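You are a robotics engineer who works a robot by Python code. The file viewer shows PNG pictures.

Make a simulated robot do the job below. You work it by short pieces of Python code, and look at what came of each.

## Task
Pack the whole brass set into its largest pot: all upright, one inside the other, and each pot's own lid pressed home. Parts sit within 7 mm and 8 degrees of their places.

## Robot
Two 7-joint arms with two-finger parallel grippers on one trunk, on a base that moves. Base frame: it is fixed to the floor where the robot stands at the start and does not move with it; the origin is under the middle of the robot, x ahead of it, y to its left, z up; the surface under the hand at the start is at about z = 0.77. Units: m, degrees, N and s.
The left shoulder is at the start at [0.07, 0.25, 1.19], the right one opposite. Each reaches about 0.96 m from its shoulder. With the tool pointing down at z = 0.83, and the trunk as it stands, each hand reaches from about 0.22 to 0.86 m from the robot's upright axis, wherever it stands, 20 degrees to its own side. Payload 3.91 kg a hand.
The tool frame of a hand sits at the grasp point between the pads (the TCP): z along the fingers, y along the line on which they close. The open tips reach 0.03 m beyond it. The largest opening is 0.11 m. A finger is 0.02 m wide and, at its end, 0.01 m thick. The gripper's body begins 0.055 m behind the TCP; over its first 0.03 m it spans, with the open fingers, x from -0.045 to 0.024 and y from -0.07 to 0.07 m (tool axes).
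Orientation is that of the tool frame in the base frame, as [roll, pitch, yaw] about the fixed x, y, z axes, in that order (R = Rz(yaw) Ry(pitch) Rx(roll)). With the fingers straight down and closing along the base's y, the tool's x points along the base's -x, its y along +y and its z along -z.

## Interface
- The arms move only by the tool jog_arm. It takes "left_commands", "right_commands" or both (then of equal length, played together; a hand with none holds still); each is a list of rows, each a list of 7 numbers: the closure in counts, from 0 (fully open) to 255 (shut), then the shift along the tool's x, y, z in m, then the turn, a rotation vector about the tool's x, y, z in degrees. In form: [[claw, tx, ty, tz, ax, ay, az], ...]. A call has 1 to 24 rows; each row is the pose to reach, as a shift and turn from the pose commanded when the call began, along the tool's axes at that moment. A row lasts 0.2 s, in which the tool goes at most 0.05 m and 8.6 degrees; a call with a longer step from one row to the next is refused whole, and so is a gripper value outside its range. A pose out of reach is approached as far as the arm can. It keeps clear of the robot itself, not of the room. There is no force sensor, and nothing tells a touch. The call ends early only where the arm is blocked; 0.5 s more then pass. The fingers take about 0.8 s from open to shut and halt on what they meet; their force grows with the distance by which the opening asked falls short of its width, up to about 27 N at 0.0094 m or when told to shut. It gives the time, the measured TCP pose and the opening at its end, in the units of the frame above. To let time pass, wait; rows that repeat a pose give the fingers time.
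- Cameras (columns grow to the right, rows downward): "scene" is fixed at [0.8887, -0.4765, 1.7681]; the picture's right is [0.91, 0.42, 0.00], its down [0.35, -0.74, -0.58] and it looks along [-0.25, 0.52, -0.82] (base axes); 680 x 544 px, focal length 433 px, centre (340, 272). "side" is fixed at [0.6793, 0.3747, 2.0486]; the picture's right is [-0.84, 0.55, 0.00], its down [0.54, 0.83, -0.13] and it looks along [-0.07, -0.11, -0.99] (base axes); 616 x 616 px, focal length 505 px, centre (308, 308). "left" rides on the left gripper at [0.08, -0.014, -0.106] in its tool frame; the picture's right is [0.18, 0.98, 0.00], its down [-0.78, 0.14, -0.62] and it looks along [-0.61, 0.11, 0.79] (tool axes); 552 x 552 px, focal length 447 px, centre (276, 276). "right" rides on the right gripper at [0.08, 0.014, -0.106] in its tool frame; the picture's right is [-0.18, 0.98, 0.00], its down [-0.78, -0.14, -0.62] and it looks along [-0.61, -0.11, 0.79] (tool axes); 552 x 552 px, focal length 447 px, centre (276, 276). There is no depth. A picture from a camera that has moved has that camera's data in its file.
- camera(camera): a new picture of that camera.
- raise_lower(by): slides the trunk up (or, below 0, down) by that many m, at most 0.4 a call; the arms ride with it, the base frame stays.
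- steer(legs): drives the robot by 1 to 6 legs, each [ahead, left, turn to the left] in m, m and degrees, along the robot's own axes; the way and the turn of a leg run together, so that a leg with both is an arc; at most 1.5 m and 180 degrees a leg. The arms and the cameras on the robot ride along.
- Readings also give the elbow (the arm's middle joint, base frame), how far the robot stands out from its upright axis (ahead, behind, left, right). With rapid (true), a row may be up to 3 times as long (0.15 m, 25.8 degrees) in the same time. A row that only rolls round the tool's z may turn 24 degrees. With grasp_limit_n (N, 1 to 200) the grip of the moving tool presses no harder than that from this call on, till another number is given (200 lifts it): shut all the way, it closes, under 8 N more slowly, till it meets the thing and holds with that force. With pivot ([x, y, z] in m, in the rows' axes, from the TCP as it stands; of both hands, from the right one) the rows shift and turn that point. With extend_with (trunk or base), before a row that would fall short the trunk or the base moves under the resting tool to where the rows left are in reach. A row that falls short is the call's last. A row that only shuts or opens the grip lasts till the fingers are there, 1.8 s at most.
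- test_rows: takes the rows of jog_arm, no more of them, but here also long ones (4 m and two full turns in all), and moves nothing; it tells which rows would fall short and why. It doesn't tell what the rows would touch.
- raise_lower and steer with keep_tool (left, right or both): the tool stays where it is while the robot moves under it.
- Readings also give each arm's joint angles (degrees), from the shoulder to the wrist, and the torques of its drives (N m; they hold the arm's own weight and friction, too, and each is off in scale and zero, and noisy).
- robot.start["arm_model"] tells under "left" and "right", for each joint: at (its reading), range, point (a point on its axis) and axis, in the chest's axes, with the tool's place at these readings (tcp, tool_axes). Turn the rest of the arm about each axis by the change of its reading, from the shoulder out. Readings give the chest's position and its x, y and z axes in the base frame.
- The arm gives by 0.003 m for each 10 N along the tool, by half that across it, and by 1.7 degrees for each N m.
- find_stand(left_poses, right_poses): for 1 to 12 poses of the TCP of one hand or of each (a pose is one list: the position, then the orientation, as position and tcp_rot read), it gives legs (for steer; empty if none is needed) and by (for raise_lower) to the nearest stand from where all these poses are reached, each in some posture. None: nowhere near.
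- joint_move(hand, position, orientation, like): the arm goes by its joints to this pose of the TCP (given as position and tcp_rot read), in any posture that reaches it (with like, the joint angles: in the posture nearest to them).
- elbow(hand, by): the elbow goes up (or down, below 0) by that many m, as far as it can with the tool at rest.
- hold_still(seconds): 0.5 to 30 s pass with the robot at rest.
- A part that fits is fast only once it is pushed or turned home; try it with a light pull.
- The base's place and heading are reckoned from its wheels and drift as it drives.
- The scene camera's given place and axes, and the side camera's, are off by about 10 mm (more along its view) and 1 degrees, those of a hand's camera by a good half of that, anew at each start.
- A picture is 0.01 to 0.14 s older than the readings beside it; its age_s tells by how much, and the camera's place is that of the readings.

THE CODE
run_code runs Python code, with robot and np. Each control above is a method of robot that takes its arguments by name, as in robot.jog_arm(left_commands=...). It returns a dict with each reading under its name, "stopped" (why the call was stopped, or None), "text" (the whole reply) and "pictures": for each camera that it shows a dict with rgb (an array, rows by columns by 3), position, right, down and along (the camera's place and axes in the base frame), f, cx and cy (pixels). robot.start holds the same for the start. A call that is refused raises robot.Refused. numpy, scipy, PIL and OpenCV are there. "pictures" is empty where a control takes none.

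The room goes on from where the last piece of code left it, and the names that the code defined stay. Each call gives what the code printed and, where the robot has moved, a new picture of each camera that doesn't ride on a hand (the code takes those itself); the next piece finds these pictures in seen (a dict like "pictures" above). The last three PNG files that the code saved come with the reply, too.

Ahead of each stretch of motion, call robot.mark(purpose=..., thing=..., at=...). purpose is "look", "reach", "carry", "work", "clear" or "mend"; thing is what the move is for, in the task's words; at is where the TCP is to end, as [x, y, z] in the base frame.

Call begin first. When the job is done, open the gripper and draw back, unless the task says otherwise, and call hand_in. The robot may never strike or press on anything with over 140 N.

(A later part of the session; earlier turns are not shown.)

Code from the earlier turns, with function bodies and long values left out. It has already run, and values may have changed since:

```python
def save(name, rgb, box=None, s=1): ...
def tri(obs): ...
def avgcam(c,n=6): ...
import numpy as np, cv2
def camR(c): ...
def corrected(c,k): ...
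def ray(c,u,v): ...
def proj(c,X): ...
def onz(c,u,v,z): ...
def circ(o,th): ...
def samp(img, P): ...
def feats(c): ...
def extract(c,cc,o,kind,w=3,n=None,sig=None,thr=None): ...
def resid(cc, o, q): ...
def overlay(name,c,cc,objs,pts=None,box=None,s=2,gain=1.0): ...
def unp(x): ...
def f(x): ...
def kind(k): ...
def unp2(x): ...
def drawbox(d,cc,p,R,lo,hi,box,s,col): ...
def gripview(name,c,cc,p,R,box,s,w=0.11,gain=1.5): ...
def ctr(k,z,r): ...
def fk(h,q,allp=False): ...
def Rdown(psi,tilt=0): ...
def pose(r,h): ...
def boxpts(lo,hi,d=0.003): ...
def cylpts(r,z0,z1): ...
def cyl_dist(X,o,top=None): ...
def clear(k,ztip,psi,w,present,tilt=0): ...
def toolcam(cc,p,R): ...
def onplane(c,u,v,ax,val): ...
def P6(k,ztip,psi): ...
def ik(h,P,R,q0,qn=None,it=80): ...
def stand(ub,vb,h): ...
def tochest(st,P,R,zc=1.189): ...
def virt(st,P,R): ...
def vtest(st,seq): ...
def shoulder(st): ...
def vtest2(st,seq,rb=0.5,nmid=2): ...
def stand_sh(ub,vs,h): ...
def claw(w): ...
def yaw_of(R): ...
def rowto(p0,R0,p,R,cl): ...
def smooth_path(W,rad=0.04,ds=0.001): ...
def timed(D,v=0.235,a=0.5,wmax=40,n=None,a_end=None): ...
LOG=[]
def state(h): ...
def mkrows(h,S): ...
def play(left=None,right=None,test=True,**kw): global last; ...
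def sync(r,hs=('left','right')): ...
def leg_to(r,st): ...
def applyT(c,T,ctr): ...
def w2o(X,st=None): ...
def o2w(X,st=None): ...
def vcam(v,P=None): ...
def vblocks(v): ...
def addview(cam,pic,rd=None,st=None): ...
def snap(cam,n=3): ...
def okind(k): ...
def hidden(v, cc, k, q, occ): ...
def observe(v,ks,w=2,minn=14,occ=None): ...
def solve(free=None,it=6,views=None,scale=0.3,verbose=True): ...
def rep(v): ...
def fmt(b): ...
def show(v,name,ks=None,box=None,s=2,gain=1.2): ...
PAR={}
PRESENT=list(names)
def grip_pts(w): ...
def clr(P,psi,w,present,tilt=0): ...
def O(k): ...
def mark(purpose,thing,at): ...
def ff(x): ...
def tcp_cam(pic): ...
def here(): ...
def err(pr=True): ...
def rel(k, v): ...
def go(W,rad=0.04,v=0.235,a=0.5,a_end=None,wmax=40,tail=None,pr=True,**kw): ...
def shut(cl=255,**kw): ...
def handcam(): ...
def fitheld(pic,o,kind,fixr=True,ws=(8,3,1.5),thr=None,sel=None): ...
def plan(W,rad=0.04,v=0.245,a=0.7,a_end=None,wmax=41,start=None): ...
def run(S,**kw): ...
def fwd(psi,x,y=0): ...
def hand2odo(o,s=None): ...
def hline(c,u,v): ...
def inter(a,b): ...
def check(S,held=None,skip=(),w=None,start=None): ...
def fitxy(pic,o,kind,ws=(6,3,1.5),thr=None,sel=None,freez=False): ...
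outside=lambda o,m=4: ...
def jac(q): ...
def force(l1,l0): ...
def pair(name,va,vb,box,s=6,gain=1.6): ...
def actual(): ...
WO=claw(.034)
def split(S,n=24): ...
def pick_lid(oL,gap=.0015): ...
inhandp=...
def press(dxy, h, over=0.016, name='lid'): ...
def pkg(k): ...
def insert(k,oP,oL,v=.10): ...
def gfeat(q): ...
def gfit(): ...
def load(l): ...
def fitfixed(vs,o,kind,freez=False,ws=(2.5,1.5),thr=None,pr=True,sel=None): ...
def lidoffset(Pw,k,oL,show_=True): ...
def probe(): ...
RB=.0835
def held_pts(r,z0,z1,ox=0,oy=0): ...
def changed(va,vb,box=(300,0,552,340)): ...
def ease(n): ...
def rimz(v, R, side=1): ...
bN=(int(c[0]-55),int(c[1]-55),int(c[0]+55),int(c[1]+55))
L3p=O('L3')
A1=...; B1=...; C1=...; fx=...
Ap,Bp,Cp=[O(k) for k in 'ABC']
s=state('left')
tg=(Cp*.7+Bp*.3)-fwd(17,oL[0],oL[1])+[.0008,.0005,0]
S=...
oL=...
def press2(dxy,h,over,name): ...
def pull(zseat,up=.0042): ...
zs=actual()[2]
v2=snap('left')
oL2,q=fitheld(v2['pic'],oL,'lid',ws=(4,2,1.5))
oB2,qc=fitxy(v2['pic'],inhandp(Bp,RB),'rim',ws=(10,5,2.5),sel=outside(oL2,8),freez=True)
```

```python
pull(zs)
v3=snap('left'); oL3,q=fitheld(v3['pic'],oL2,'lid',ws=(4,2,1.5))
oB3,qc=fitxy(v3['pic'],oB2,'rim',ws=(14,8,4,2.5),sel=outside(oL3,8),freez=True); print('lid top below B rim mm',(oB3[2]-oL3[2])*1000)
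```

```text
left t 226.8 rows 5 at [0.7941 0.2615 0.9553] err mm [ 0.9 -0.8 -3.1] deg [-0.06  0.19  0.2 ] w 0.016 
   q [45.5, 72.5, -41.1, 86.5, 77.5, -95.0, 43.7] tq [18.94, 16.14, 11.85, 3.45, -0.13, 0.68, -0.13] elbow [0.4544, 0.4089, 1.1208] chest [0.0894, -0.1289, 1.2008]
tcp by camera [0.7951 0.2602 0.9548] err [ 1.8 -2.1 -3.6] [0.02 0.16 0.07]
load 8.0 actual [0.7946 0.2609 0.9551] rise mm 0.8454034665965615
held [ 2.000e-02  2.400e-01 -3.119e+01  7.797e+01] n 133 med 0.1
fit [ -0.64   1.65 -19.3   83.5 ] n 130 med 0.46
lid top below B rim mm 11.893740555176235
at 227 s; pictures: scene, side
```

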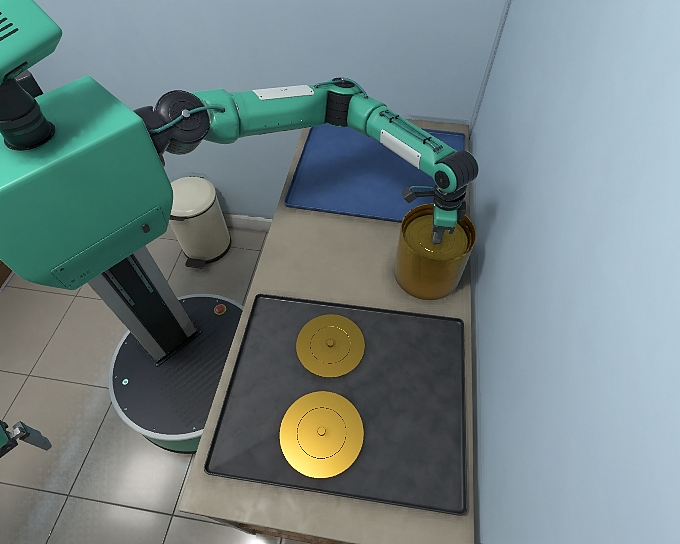

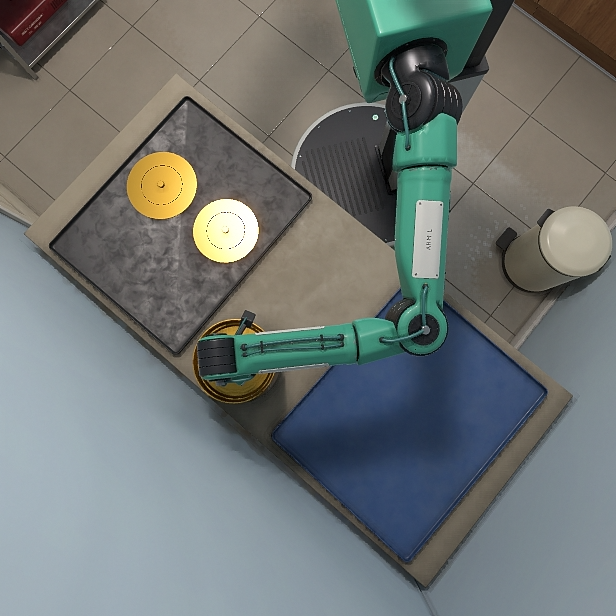

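```python
s=state('left')
mark('clear',"third pot's lid",[s[0],s[1],1.01])
shut(WO)
L2p=O('L2'); print(L2p)
S=plan([[s[0],s[1],1.025,17,WO],[.715,.08,1.0,13,WO],[L2p[0],L2p[1],.915,10,WO],[L2p[0],L2p[1],.845,10,WO]],rad=[0,.035,.06,.04,0],v=.235,a=.6,a_end=.25)
print(S[:,:4].round(3))
if check(S[3:],start=S[2])>.015:
    mark('reach',"second pot's lid",L2p+[0,0,.0315])
    run(S)
    v=snap('left'); fx=[snap('side'),snap('scene')]
    oL,q=fitxy(v['pic'],inhandp(L2p,PAR['L2'][3]),'lid',freez=True); print('pred',(inhandp(L2p,PAR['L2'][3])*1000).round(1))
    overlay('a.png',v['pic'],handcam(),{'':oL},[q],s=1.5,gain=1.2)
    A1,QA=fitfixed(fx[:1],PAR['A'],'rim',ws=(1.2,1.0)); B1,QB=fitfixed(fx[:1],PAR['B'],'rim',ws=(1.0,.8))
    overlay('b.png',fx[0]['pic'],vcam(fx[0]),{'':A1,' ':B1},[QB[0]],box=bN,s=8,gain=1.3)
```

```text
left t 227.4 rows 1 at [0.7946 0.2611 0.9572] err mm [ 1.4 -1.2 -1.2] deg [0.1  0.03 0.1 ] w 0.0341 
   q [45.7, 72.5, -40.9, 86.5, 77.3, -95.2, 43.7] tq [15.22, 14.14, 9.14, 2.97, 0.2, -0.01, -0.12] elbow [0.4517, 0.409, 1.1233] chest [0.0889, -0.1296, 1.2028]
[ 0.65126471 -0.05658053  0.78074794]
[[ 7.9300e-01  2.6200e-01  9.7200e-01  1.7000e+01]
 [ 7.9200e-01  2.6000e-01  1.0060e+00  1.6946e+01]
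 [ 7.7700e-01  2.2400e-01  1.0200e+00  1.6159e+01]
 [ 7.5900e-01  1.8300e-01  1.0140e+00  1.5256e+01]
 [ 7.4100e-01  1.4200e-01  1.0080e+00  1.4354e+01]
 [ 7.2400e-01  1.0100e-01  1.0010e+00  1.3460e+01]
 [ 7.0600e-01  6.2000e-02  9.8600e-01  1.2603e+01]
 [ 6.9000e-01  2.5000e-02  9.6600e-01  1.1800e+01]
 [ 6.7300e-01 -1.0000e-02  9.4400e-01  1.1018e+01]
 [ 6.5800e-01 -4.2000e-02  9.2000e-01  1.0322e+01]
 [ 6.5200e-01 -5.5000e-02  8.9000e-01  1.0029e+01]
 [ 6.5100e-01 -5.7000e-02  8.6600e-01  1.0000e+01]
 [ 6.5100e-01 -5.7000e-02  8.5100e-01  1.0000e+01]
 [ 6.5100e-01 -5.7000e-02  8.4500e-01  1.0000e+01]]
rows 11 clearance ['L2 26 mm @11', 'A 29 mm @2', 'L1 96 mm @11', 'back 107 mm @1']
left t 230.6 rows 14 at [ 0.6511 -0.0563  0.8428] err mm [-0.2  0.3 -2.2] deg [ 0.23 -0.16  0.3 ] w 0.0341 
   q [44.9, 47.9, -58.8, 110.9, 61.4, -95.2, 82.4] tq [17.81, 6.51, 7.84, 6.06, 0.13, 0.08, 0.0] elbow [0.5176, 0.2905, 1.0087] chest [0.0887, -0.1306, 1.2013]
tcp by camera [ 0.6515 -0.0575  0.8427] err [ 0.2 -0.9 -2.3] [ 0.09 -0.01  0.18]
fit [  0.83   0.75 -62.28  85.49] n 188 med 0.1
pred [  0.    0.3 -62.   85.5]
fixed fit odo [0.7928 0.2617 0.9511] n [200] med 0.1
fixed fit odo [0.7922 0.2621 0.9356] n [200] med 0.1
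at 231 s; pictures: scene, side, a.png, b.png
```

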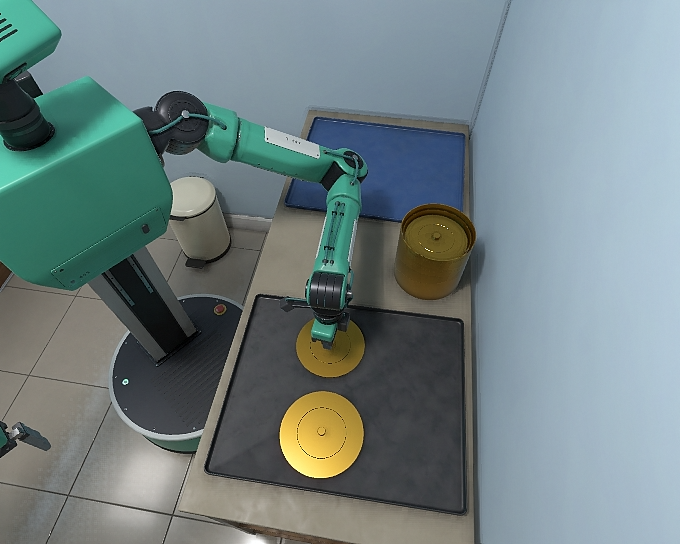

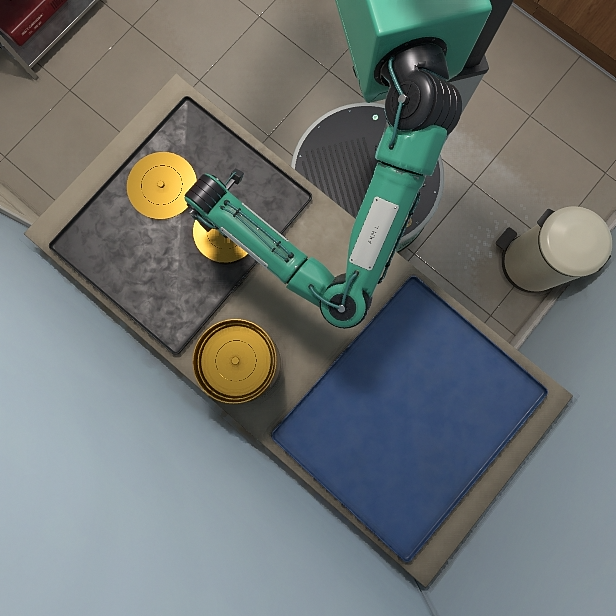

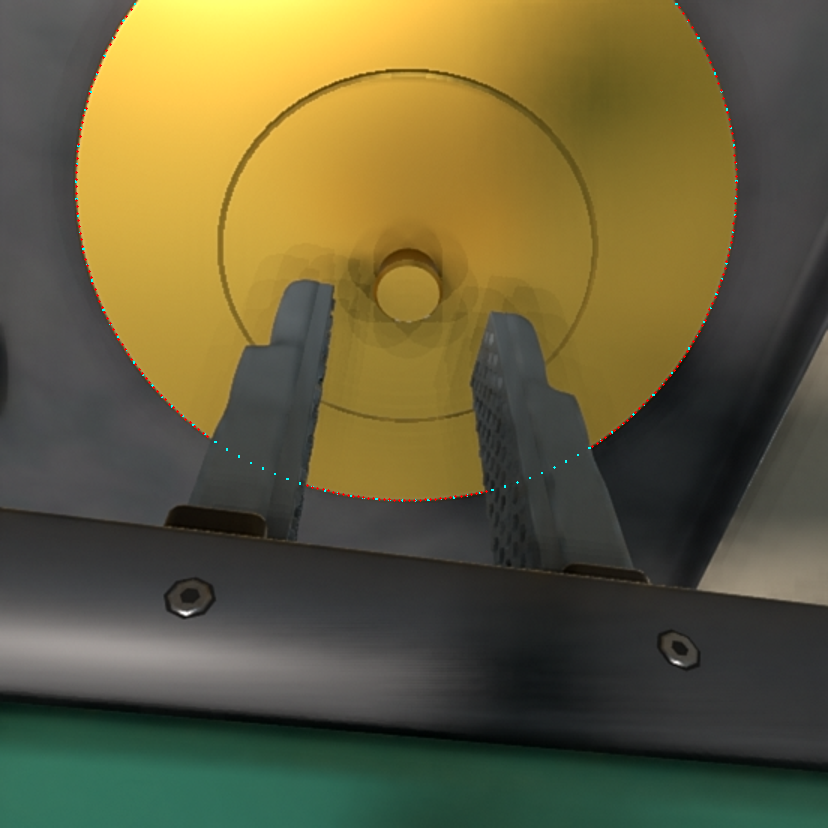

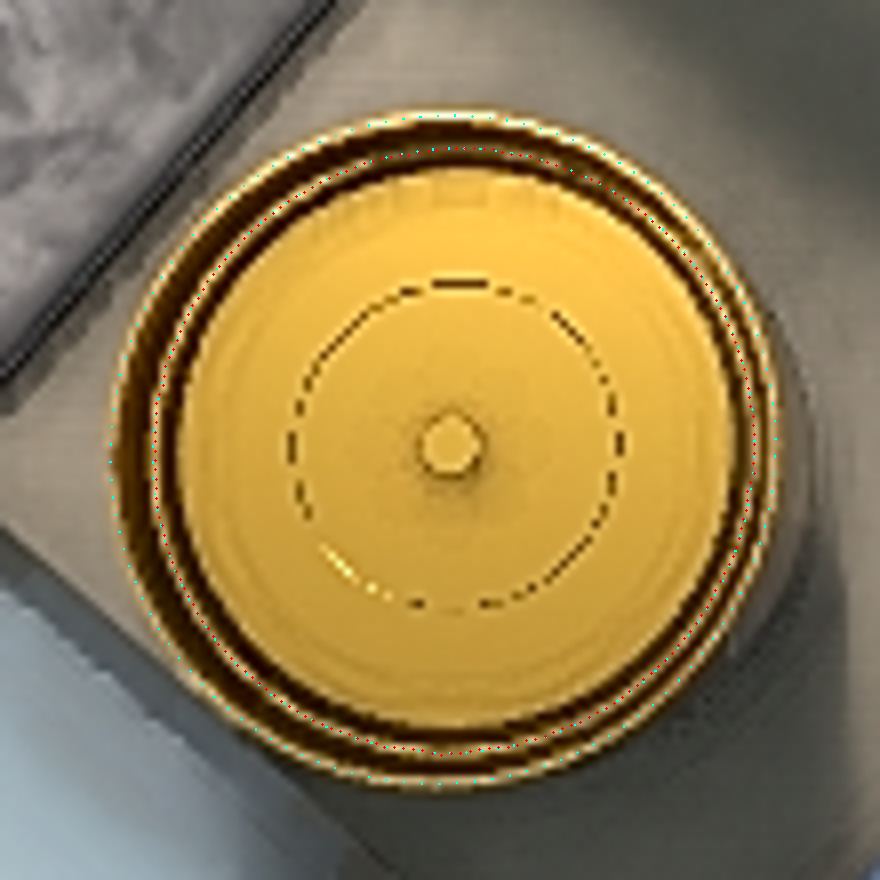

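```python
PAR['A']=A1; PAR['B']=B1; Ap,Bp=[O(k) for k in 'AB']
v,oL,q=pick_lid(oL); print('w',LOG[-1]['w'])
assert abs(LOG[-1]['w']-.016)<.002
s=state('left')
tg=(Bp*.7+Ap*.3)-fwd(17,oL[0],oL[1])+[.0005,.0012,0]; tg[2]=Ap[2]+.0145-oL[2]
S=plan([[s[0]+.002,s[1]+.004,.89,10,255],[.705,.065,1.035,13,255],[tg[0],tg[1],1.052,17,255],[*tg,17,255]],rad=[0,.04,.06,.03,0],v=.22,a=.55,a_end=.18)
print(S[:,:4].round(3))
if check(S[:-3],held=(.0851,.0315,.040),skip=('L2',),w=.016)>.010:
    mark('carry',"second pot's lid",[tg[0],tg[1],Bp[2]+.0345])
    run(S); PRESENT.remove('L2')
    v=snap('left'); oL,q=fitheld(v['pic'],oL,'lid',ws=(3,2,1.5))
    overlay('a.png',v['pic'],handcam(),{'':oL,' ':inhandp(Ap,PAR['A'][3])},[q],s=1.6,gain=1.3)
    d,d2=lidoffset(PAR['B'],'L2',oL)
```

```text
left t 232.6 rows 5 at [ 0.6513 -0.0561  0.815 ] err mm [-0.7 -0.4  0.8] deg [0.18 0.13 0.4 ] w 0.0159 
   q [42.9, 47.3, -59.8, 108.7, 59.2, -92.5, 81.2] tq [17.49, 7.04, 8.01, 6.11, 0.22, 0.16, -0.13] elbow [0.5123, 0.2906, 1.0] chest [0.0887, -0.1306, 1.2012]
tcp by camera [ 0.6528 -0.0573  0.8133] err [ 0.8 -1.6 -0.9] [ 0.14 -0.01  0.17]
held [  0.21   0.13 -33.56  85.49] n 116 med 0.09
w 0.0159
[[ 6.5200e-01 -5.5000e-02  8.2700e-01  1.0000e+01]
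 [ 6.5300e-01 -5.3000e-02  8.6000e-01  1.0010e+01]
 [ 6.5900e-01 -4.1000e-02  9.0000e-01  1.0292e+01]
 [ 6.6900e-01 -1.6000e-02  9.3400e-01  1.0906e+01]
 [ 6.8100e-01  9.0000e-03  9.6600e-01  1.1572e+01]
 [ 6.9200e-01  3.6000e-02  9.9800e-01  1.2241e+01]
 [ 7.0600e-01  6.7000e-02  1.0230e+00  1.2983e+01]
 [ 7.2200e-01  1.0400e-01  1.0370e+00  1.3779e+01]
 [ 7.3900e-01  1.4300e-01  1.0420e+00  1.4570e+01]
 [ 7.5700e-01  1.8200e-01  1.0450e+00  1.5358e+01]
 [ 7.7200e-01  2.1700e-01  1.0480e+00  1.6070e+01]
 [ 7.8500e-01  2.4600e-01  1.0490e+00  1.6656e+01]
 [ 7.9200e-01  2.6200e-01  1.0330e+00  1.6975e+01]
 [ 7.9300e-01  2.6300e-01  1.0150e+00  1.7000e+01]
 [ 7.9300e-01  2.6300e-01  1.0040e+00  1.7000e+01]
 [ 7.9300e-01  2.6300e-01  9.9900e-01  1.7000e+01]]
rows 13 clearance ['L1 34 mm @1', 'A 42 mm @13', 'back 54 mm @13', 'leftw 610 mm @13']
left t 236.1 rows 16 at [0.7935 0.2647 0.9994] err mm [0.8 1.7 0.2] deg [-0.04 -0.22 -0.2 ] w 0.0159 
   q [54.8, 75.1, -48.1, 87.5, 80.9, -96.8, 44.1] tq [15.58, 12.7, 9.65, 3.13, 0.17, 0.03, -0.02] elbow [0.4535, 0.4159, 1.1476] chest [0.0889, -0.1285, 1.2042]
tcp by camera [0.7924 0.2629 0.9979] err [-0.3 -0.1 -1.3] [-0.03 -0.23 -0.21]
held [  0.18   0.17 -33.66  85.49] n 60 med 0.1
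fixed fit odo [0.7923 0.2632 0.965 ] n [110, 174] med 0.11
fixed fit odo [0.7923 0.2632 0.965 ] n [110, 174] med 0.1
pot-lid mm: by fixed [ -0.1  -1.1 -29.4] free z [ -0.1  -1.1 -29.4] by readings [ -0.8  -1.9 -29.4]
at 236 s; pictures: scene, side, a.png, b.png
```

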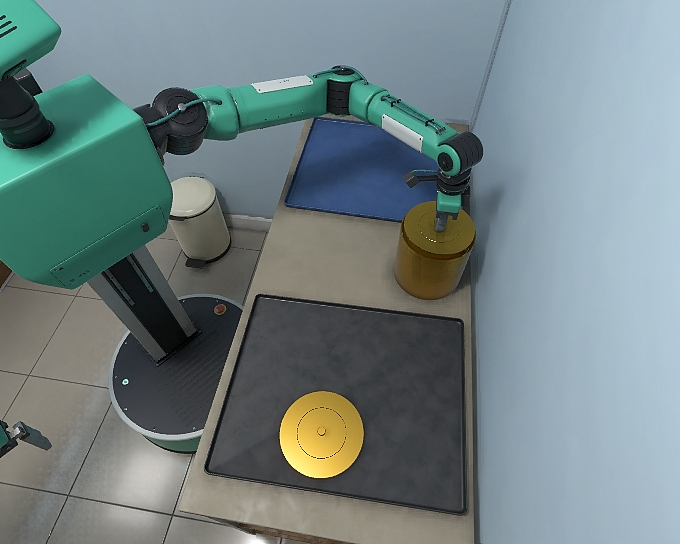

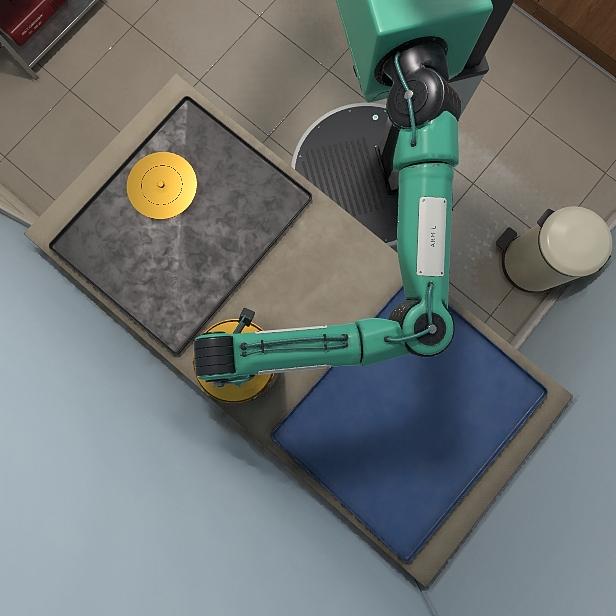

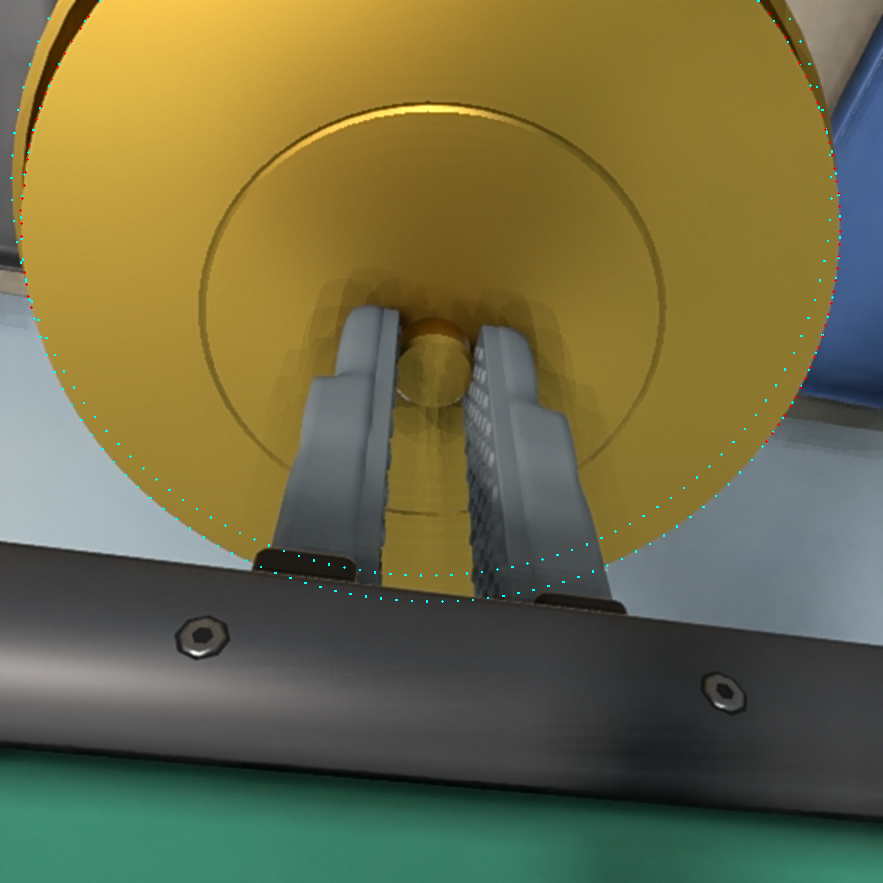

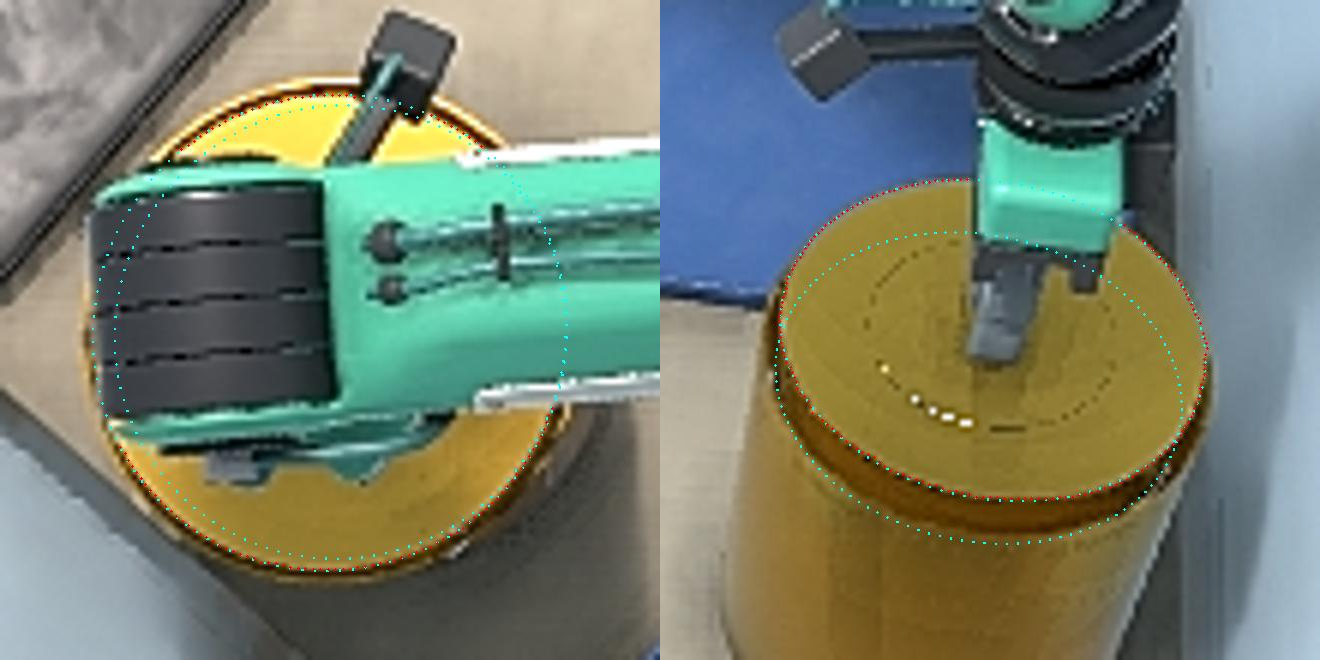

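```python
press2([0,-.0010],.0267,.0333,"second pot's lid")
zs=actual()[2]
v2=snap('left'); oL2,q=fitheld(v2['pic'],np.r_[oL[:2],-.0313,oL[3]],'lid',ws=(6,3,1.5))
oA2,qc=fitxy(v2['pic'],np.r_[oL2[:2],-.0193,PAR['A'][3]],'rim',ws=(10,5,2.5),sel=outside(oL2,8),freez=True); print('lid top below A rim mm',(oA2[2]-oL2[2])*1000)
overlay('a.png',v2['pic'],handcam(),{'':oL2,' ':oA2},[q,qc],s=1.5,gain=1.3)
d,d2=lidoffset(PAR['B'],'L2',oL2)
```

```text
left t 238.2 rows 10 at [0.7918 0.2626 0.9694] err mm [-0.9  0.6 30.2] deg [ 0.17 -0.89  0.1 ] w 0.0163 
   q [51.5, 74.1, -48.6, 85.9, 79.7, -92.5, 43.5] tq [-13.56, -2.23, -10.31, -0.17, 0.62, 1.03, -0.06] elbow [0.453, 0.4144, 1.1408] chest [0.0827, -0.1312, 1.2049]
tcp by camera [0.7927 0.2612 0.9693] err [-0.  -0.8 30.2] [ 0.15 -0.87  0.04]
load -57.3 actual [0.7922 0.2619 0.9694]
held [ -0.52   0.47 -31.33  85.49] n 115 med 0.33
fit [  0.64   0.22 -18.81  91.06] n 60 med 0.33
lid top below A rim mm 12.521467386225737
fixed fit odo [0.7926 0.2616 0.938 ] n [130, 115] med 0.11
fixed fit odo [0.7926 0.2615 0.9383] n [130, 115] med 0.1
pot-lid mm: by fixed [-0.4  0.5 -2.4] free z [-0.4  0.5 -2.7] by readings [ 0.6 -0.1 -2.4]
at 238 s; pictures: scene, side, a.png, b.png
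```

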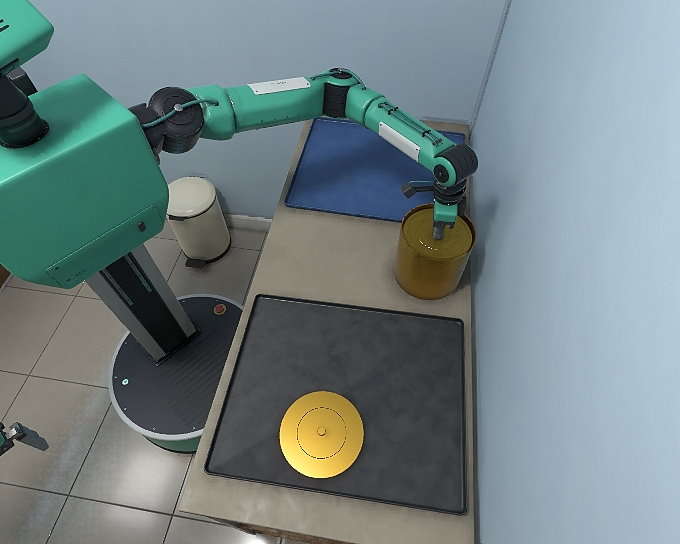

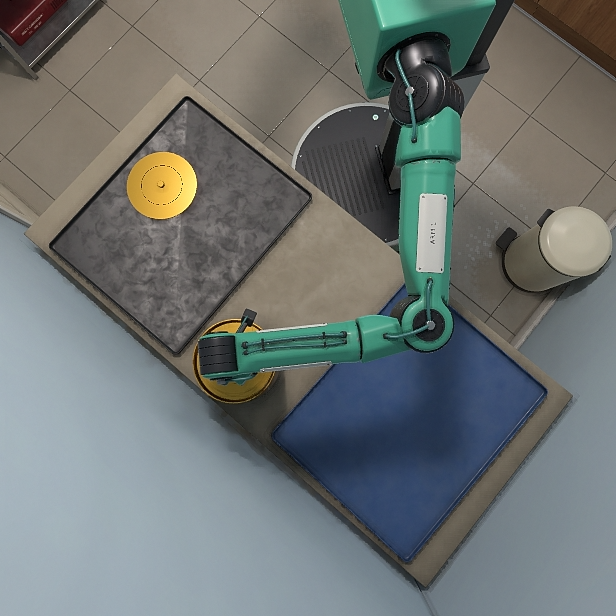

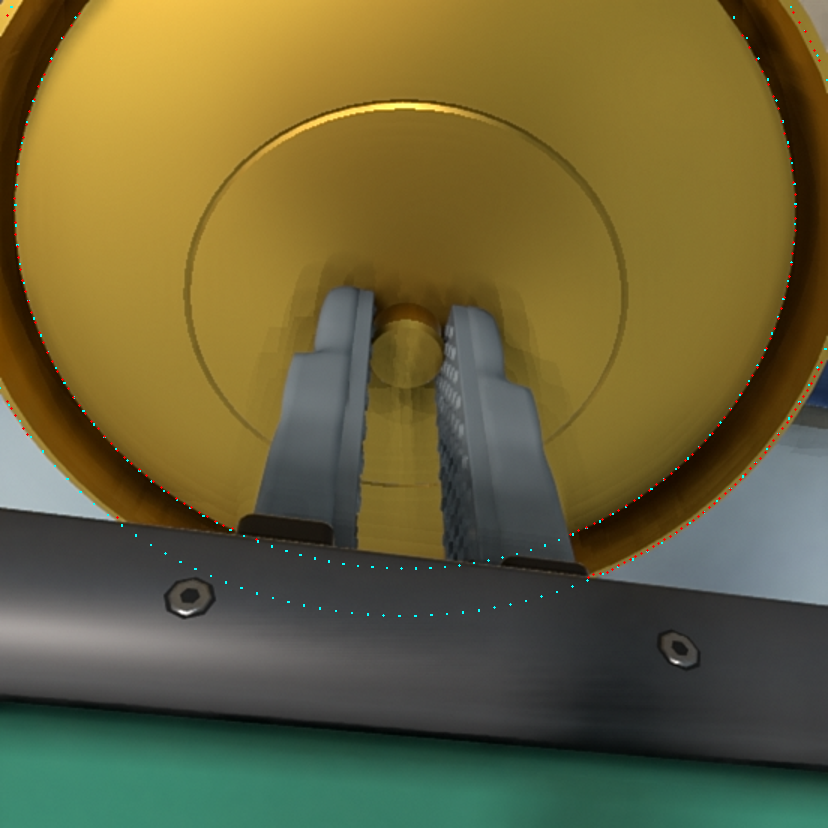

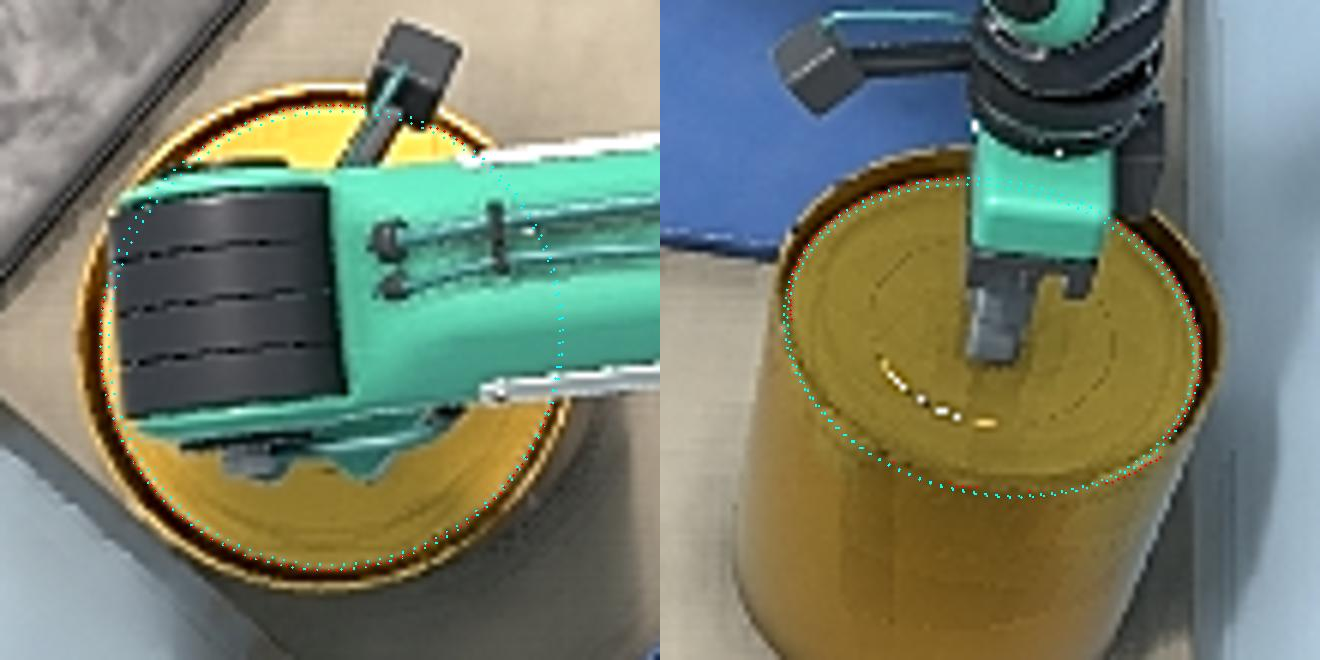

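```python
pull(zs,.0045)
v3=snap('left'); oL3,q=fitheld(v3['pic'],oL2,'lid',ws=(4,2,1.5))
oA3,qc=fitxy(v3['pic'],oA2,'rim',ws=(14,8,4,2.5),sel=outside(oL3,8),freez=True); print('lid top below A rim mm',(oA3[2]-oL3[2])*1000)
```

```text
left t 239.5 rows 5 at [0.7934 0.2638 0.969 ] err mm [ 0.7  1.8 -4.9] deg [ 0.07  0.44 -0.  ] w 0.0165 
   q [51.9, 74.3, -48.3, 86.8, 80.1, -94.4, 44.3] tq [18.97, 13.42, 12.44, 3.49, 0.14, 0.88, -0.04] elbow [0.453, 0.4144, 1.1408] chest [0.0893, -0.1275, 1.2043]
tcp by camera [0.7943 0.262  0.9698] err [ 1.6  0.  -4.1] [0.09 0.37 0.04]
load 8.3 actual [0.7939 0.2629 0.9694] rise mm 0.04240057583515533
held [ 4.300e-01  8.000e-02 -3.120e+01  8.549e+01] n 116 med 0.2
fit [  0.73  -0.59 -18.68  91.06] n 64 med 0.15
lid top below A rim mm 12.523321515273352
at 239 s; pictures: scene, side
```

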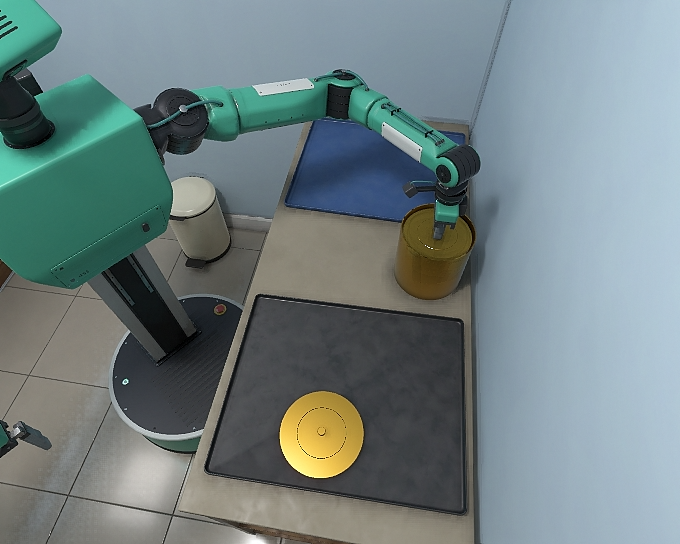

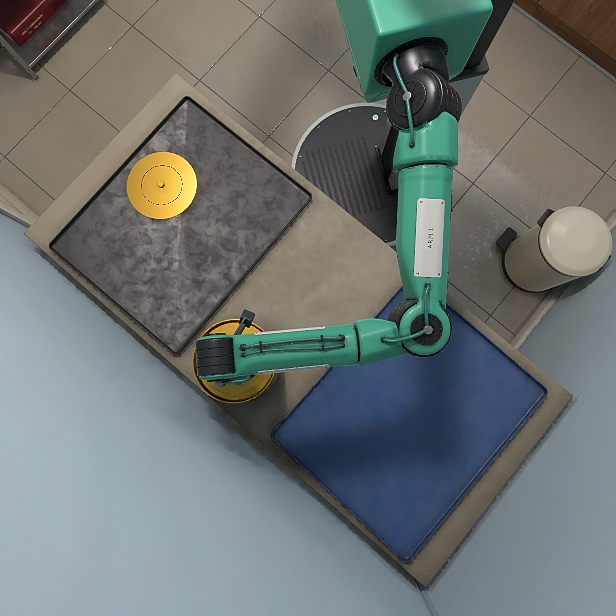

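```python
s=state('left')
mark('clear',"second pot's lid",[s[0],s[1],1.02])
shut(WO)
L1p=O('L1'); print(L1p)
S=plan([[s[0],s[1],1.025,17,WO],[.765,.03,1.0,12,WO],[L1p[0],L1p[1],.905,5,WO],[L1p[0],L1p[1],.845,5,WO]],rad=[0,.03,.08,.04,0],v=.24,a=.6,a_end=.25)
print(S[:,:4].round(3))
if check(S[2:],start=S[1])>.015:
    mark('reach',"largest pot's lid",L1p+[0,0,.0315])
    run(S)
    v=snap('left'); fx=[snap('side'),snap('scene')]
    oL,q=fitxy(v['pic'],inhandp(L1p,PAR['L1'][3]),'lid',freez=True); print('pred',(inhandp(L1p,PAR['L1'][3])*1000).round(1))
    overlay('a.png',v['pic'],handcam(),{'':oL},[q],s=1.5,gain=1.2)
    A1,QA=fitfixed(fx[:1],PAR['A'],'rim',ws=(1.2,1.0)); A2,_=fitfixed(fx,A1,'rim',ws=(1.2,1.0),freez=True)
    overlay('b.png',fx[0]['pic'],vcam(fx[0]),{'':A1},[QA[0]],box=bN,s=8,gain=1.3)
```

```text
left t 240.2 rows 1 at [0.7949 0.2619 0.9732] err mm [ 2.2 -0.1 -0.7] deg [ 0.32 -0.01  0.1 ] w 0.0341 
   q [52.3, 74.2, -48.1, 86.8, 79.8, -94.6, 44.3] tq [14.77, 12.5, 9.01, 3.17, 0.21, -0.02, -0.07] elbow [0.4561, 0.4149, 1.1406] chest [0.0896, -0.1278, 1.2037]
[ 0.72874673 -0.2546388   0.78063985]
[[ 7.9300e-01  2.6200e-01  9.8700e-01  1.7000e+01]
 [ 7.9200e-01  2.5200e-01  1.0180e+00  1.6791e+01]
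 [ 7.8600e-01  2.0800e-01  1.0190e+00  1.5829e+01]
 [ 7.8100e-01  1.6200e-01  1.0140e+00  1.4856e+01]
 [ 7.7500e-01  1.1700e-01  1.0090e+00  1.3882e+01]
 [ 7.7000e-01  7.2000e-02  1.0040e+00  1.2899e+01]
 [ 7.6500e-01  2.8000e-02  9.9500e-01  1.1888e+01]
 [ 7.5900e-01 -1.6000e-02  9.8400e-01  1.0852e+01]
 [ 7.5400e-01 -6.0000e-02  9.7000e-01  9.7970e+00]
 [ 7.4800e-01 -1.0300e-01  9.5600e-01  8.7370e+00]
 [ 7.4300e-01 -1.4600e-01  9.4100e-01  7.6780e+00]
 [ 7.3700e-01 -1.8900e-01  9.2700e-01  6.6190e+00]
 [ 7.3200e-01 -2.2800e-01  9.1300e-01  5.6520e+00]
 [ 7.2900e-01 -2.5000e-01  8.8900e-01  5.1090e+00]
 [ 7.2900e-01 -2.5500e-01  8.6600e-01  5.0000e+00]
 [ 7.2900e-01 -2.5500e-01  8.5100e-01  5.0000e+00]
 [ 7.2900e-01 -2.5500e-01  8.4500e-01  5.0000e+00]]
rows 15 clearance ['L1 26 mm @15', 'A 31 mm @3', 'back 81 mm @1', 'leftw 650 mm @1']
left t 244.9 rows 17 at [ 0.7292 -0.2561  0.8447] err mm [ 0.5 -1.5 -0.3] deg [ 0.07  0.31 -0.1 ] w 0.0341 
   q [60.3, 19.6, -67.8, 78.3, 60.5, -94.3, 75.6] tq [25.72, -0.07, 7.74, 6.14, 0.19, 0.01, -0.07] elbow [0.5867, 0.0896, 1.0183] chest [0.0884, -0.1313, 1.2011]
tcp by camera [ 0.7304 -0.2579  0.8442] err [ 1.7 -3.2 -0.8] [ 0.06  0.26 -0.13]
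fit [  0.86   1.55 -63.45  92.94] n 183 med 0.1
pred [ -0.9   2.4 -63.8  92.9]
fixed fit odo [0.7928 0.2617 0.9511] n [200] med 0.1
fixed fit odo [0.7928 0.2617 0.9511] n [200, 123] med 0.1
at 245 s; pictures: scene, side, a.png, b.png
```

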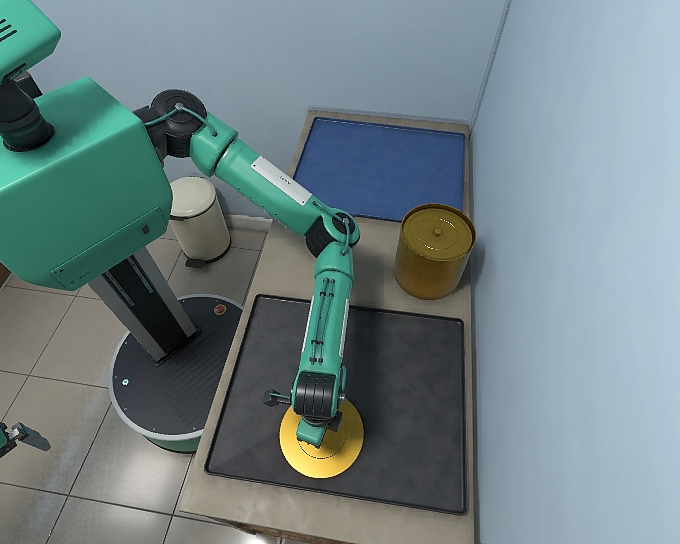

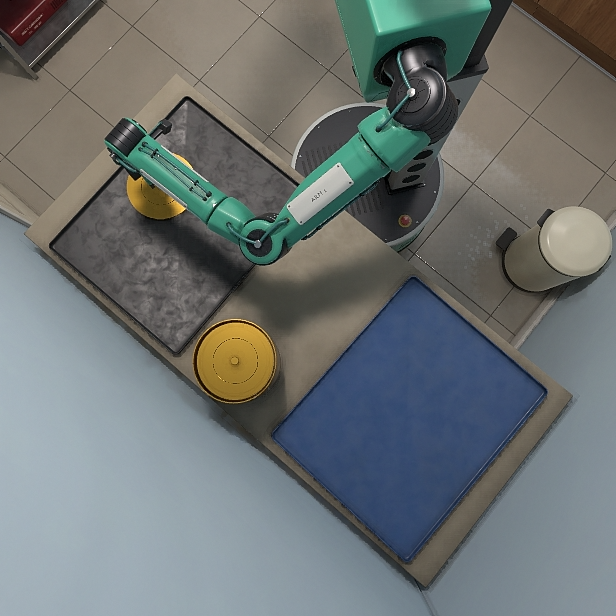

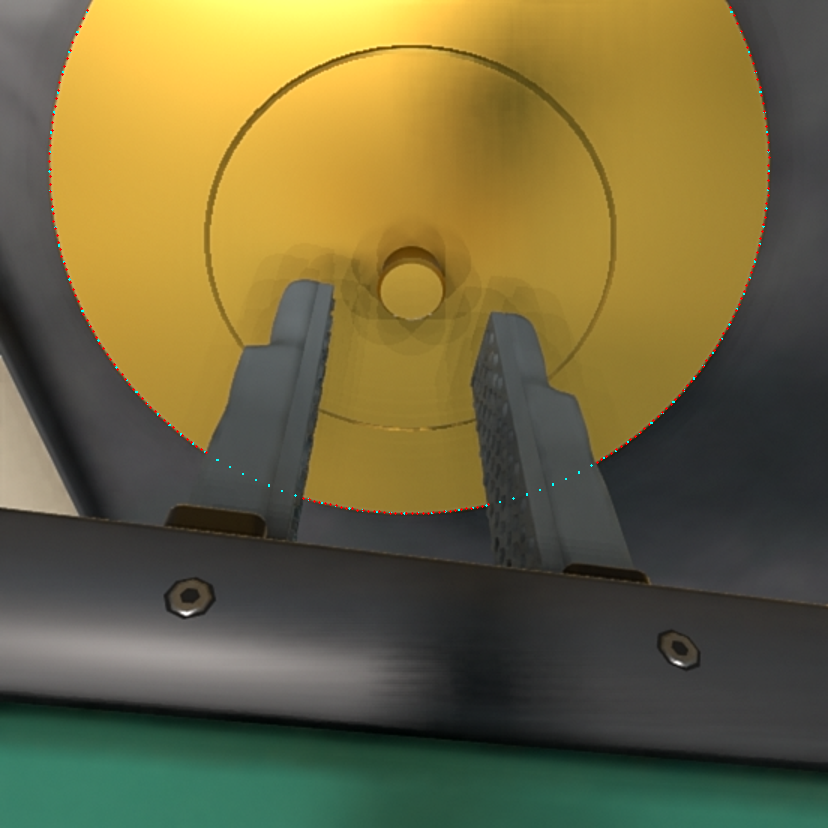

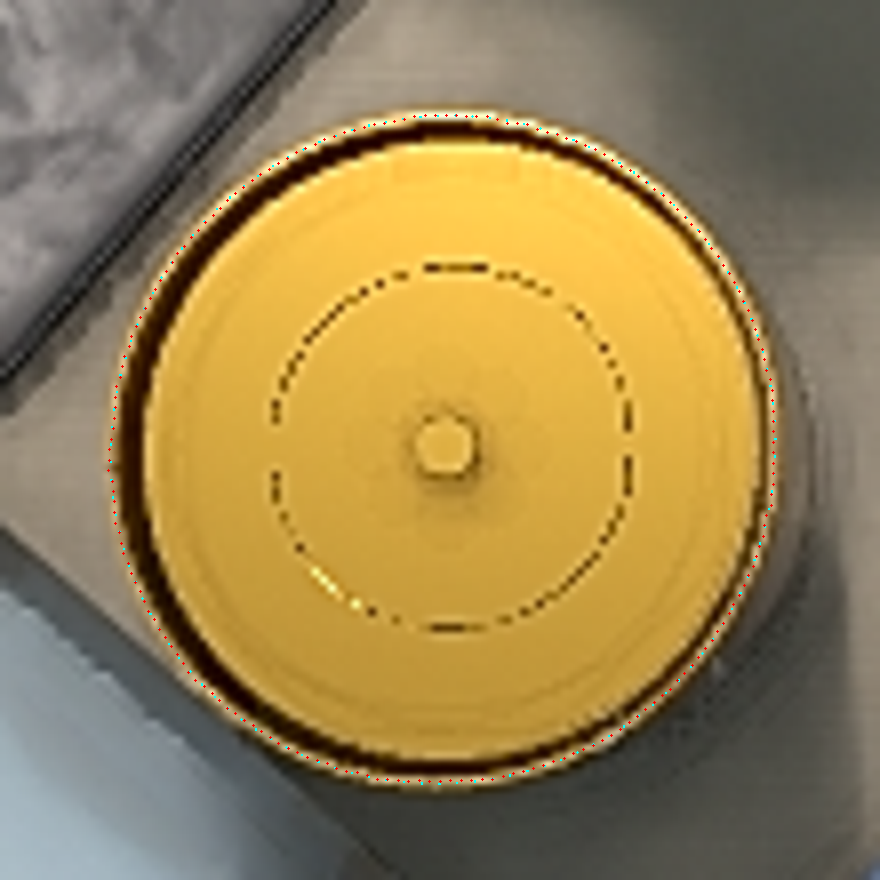

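```python
PAR['A']=A1; Ap=O('A')
v,oL,q=pick_lid(oL); print('w',LOG[-1]['w'])
assert abs(LOG[-1]['w']-.016)<.002
s=state('left')
tg=Ap-fwd(17,oL[0],oL[1])+[.0003,.0002,0]; tg[2]=Ap[2]+.003+.017-oL[2]
S=plan([[s[0]+.001,s[1]+.006,.875,5,255],[.762,.02,1.035,11,255],[tg[0],tg[1],1.052,17,255],[*tg,17,255]],rad=[0,.04,.08,.028,0],v=.235,a=.55,a_end=.18)
print(S[:,:4].round(3))
if check(S,held=(.0926,.0315,.040),skip=('L1',),w=.016)>.010:
    mark('carry',"largest pot's lid",[tg[0],tg[1],Ap[2]+.0345])
    run(S); PRESENT.remove('L1')
    v=snap('left'); oL,q=fitheld(v['pic'],oL,'lid',ws=(3,2,1.5))
    overlay('a.png',v['pic'],handcam(),{'':oL},[q],s=1.4,gain=1.3)
    d,d2=lidoffset(PAR['A'],'L1',oL)
```

```text
left t 246.6 rows 6 at [ 0.7321 -0.2534  0.812 ] err mm [ 2.6 -0.4 -1. ] deg [ 0.16  0.42 -0.1 ] w 0.0162 
   q [58.3, 19.2, -68.5, 75.9, 58.9, -91.5, 74.1] tq [25.59, 0.12, 7.41, 6.11, 0.19, -0.12, -0.06] elbow [0.5822, 0.0883, 1.0045] chest [0.0883, -0.1313, 1.2011]
tcp by camera [ 0.7309 -0.2542  0.8121] err [ 1.5 -1.2 -1. ] [ 0.1   0.27 -0.11]
held [-1.340e+00 -8.000e-02 -3.158e+01  9.294e+01] n 75 med 0.11
w 0.0162
[[ 7.3000e-01 -2.5200e-01  8.2600e-01  5.0000e+00]
 [ 7.3100e-01 -2.4500e-01  8.6000e-01  5.0860e+00]
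 [ 7.3400e-01 -2.1500e-01  8.9400e-01  5.7240e+00]
 [ 7.3900e-01 -1.7500e-01  9.1800e-01  6.6200e+00]
 [ 7.4400e-01 -1.3500e-01  9.4200e-01  7.5170e+00]
 [ 7.4800e-01 -9.5000e-02  9.6600e-01  8.4130e+00]
 [ 7.5300e-01 -5.5000e-02  9.9000e-01  9.3090e+00]
 [ 7.5800e-01 -1.4000e-02  1.0120e+00  1.0239e+01]
 [ 7.6300e-01  2.9000e-02  1.0280e+00  1.1258e+01]
 [ 7.6900e-01  7.4000e-02  1.0380e+00  1.2351e+01]
 [ 7.7500e-01  1.2100e-01  1.0420e+00  1.3489e+01]
 [ 7.8100e-01  1.6600e-01  1.0450e+00  1.4619e+01]
 [ 7.8700e-01  2.0600e-01  1.0480e+00  1.5606e+01]
 [ 7.9100e-01  2.3900e-01  1.0500e+00  1.6419e+01]
 [ 7.9400e-01  2.6000e-01  1.0380e+00  1.6940e+01]
 [ 7.9400e-01  2.6200e-01  1.0190e+00  1.7000e+01]
 [ 7.9400e-01  2.6200e-01  1.0070e+00  1.7000e+01]
 [ 7.9400e-01  2.6200e-01  1.0030e+00  1.7000e+01]]
rows 18 clearance ['A 12 mm @18', 'back 44 mm @18', 'leftw 603 mm @16']
left t 251.2 rows 18 at [0.7952 0.2631 1.0023] err mm [ 0.9  0.7 -0.4] deg [-0.03  0.1  -0.2 ] w 0.0162 
   q [62.8, 75.8, -57.5, 86.8, 83.2, -95.5, 44.2] tq [16.16, 9.48, 9.82, 2.72, 0.21, -0.02, -0.03] elbow [0.4569, 0.4138, 1.1616] chest [0.0884, -0.1284, 1.2021]
tcp by camera [0.7964 0.261  1.0022] err [ 2.1 -1.3 -0.4] [-0.03  0.1  -0.3 ]
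held [ -1.38   0.14 -31.98  92.94] n 22 med 0.1
fixed fit odo [0.7935 0.2614 0.9703] n [138, 165] med 0.1
fixed fit odo [0.7935 0.2614 0.9709] n [138, 164] med 0.1
pot-lid mm: by fixed [ -0.8   0.3 -19.2] free z [ -0.8   0.3 -19.8] by readings [ -1.7  -0.1 -19.2]
at 251 s; pictures: scene, side, a.png, b.png
```

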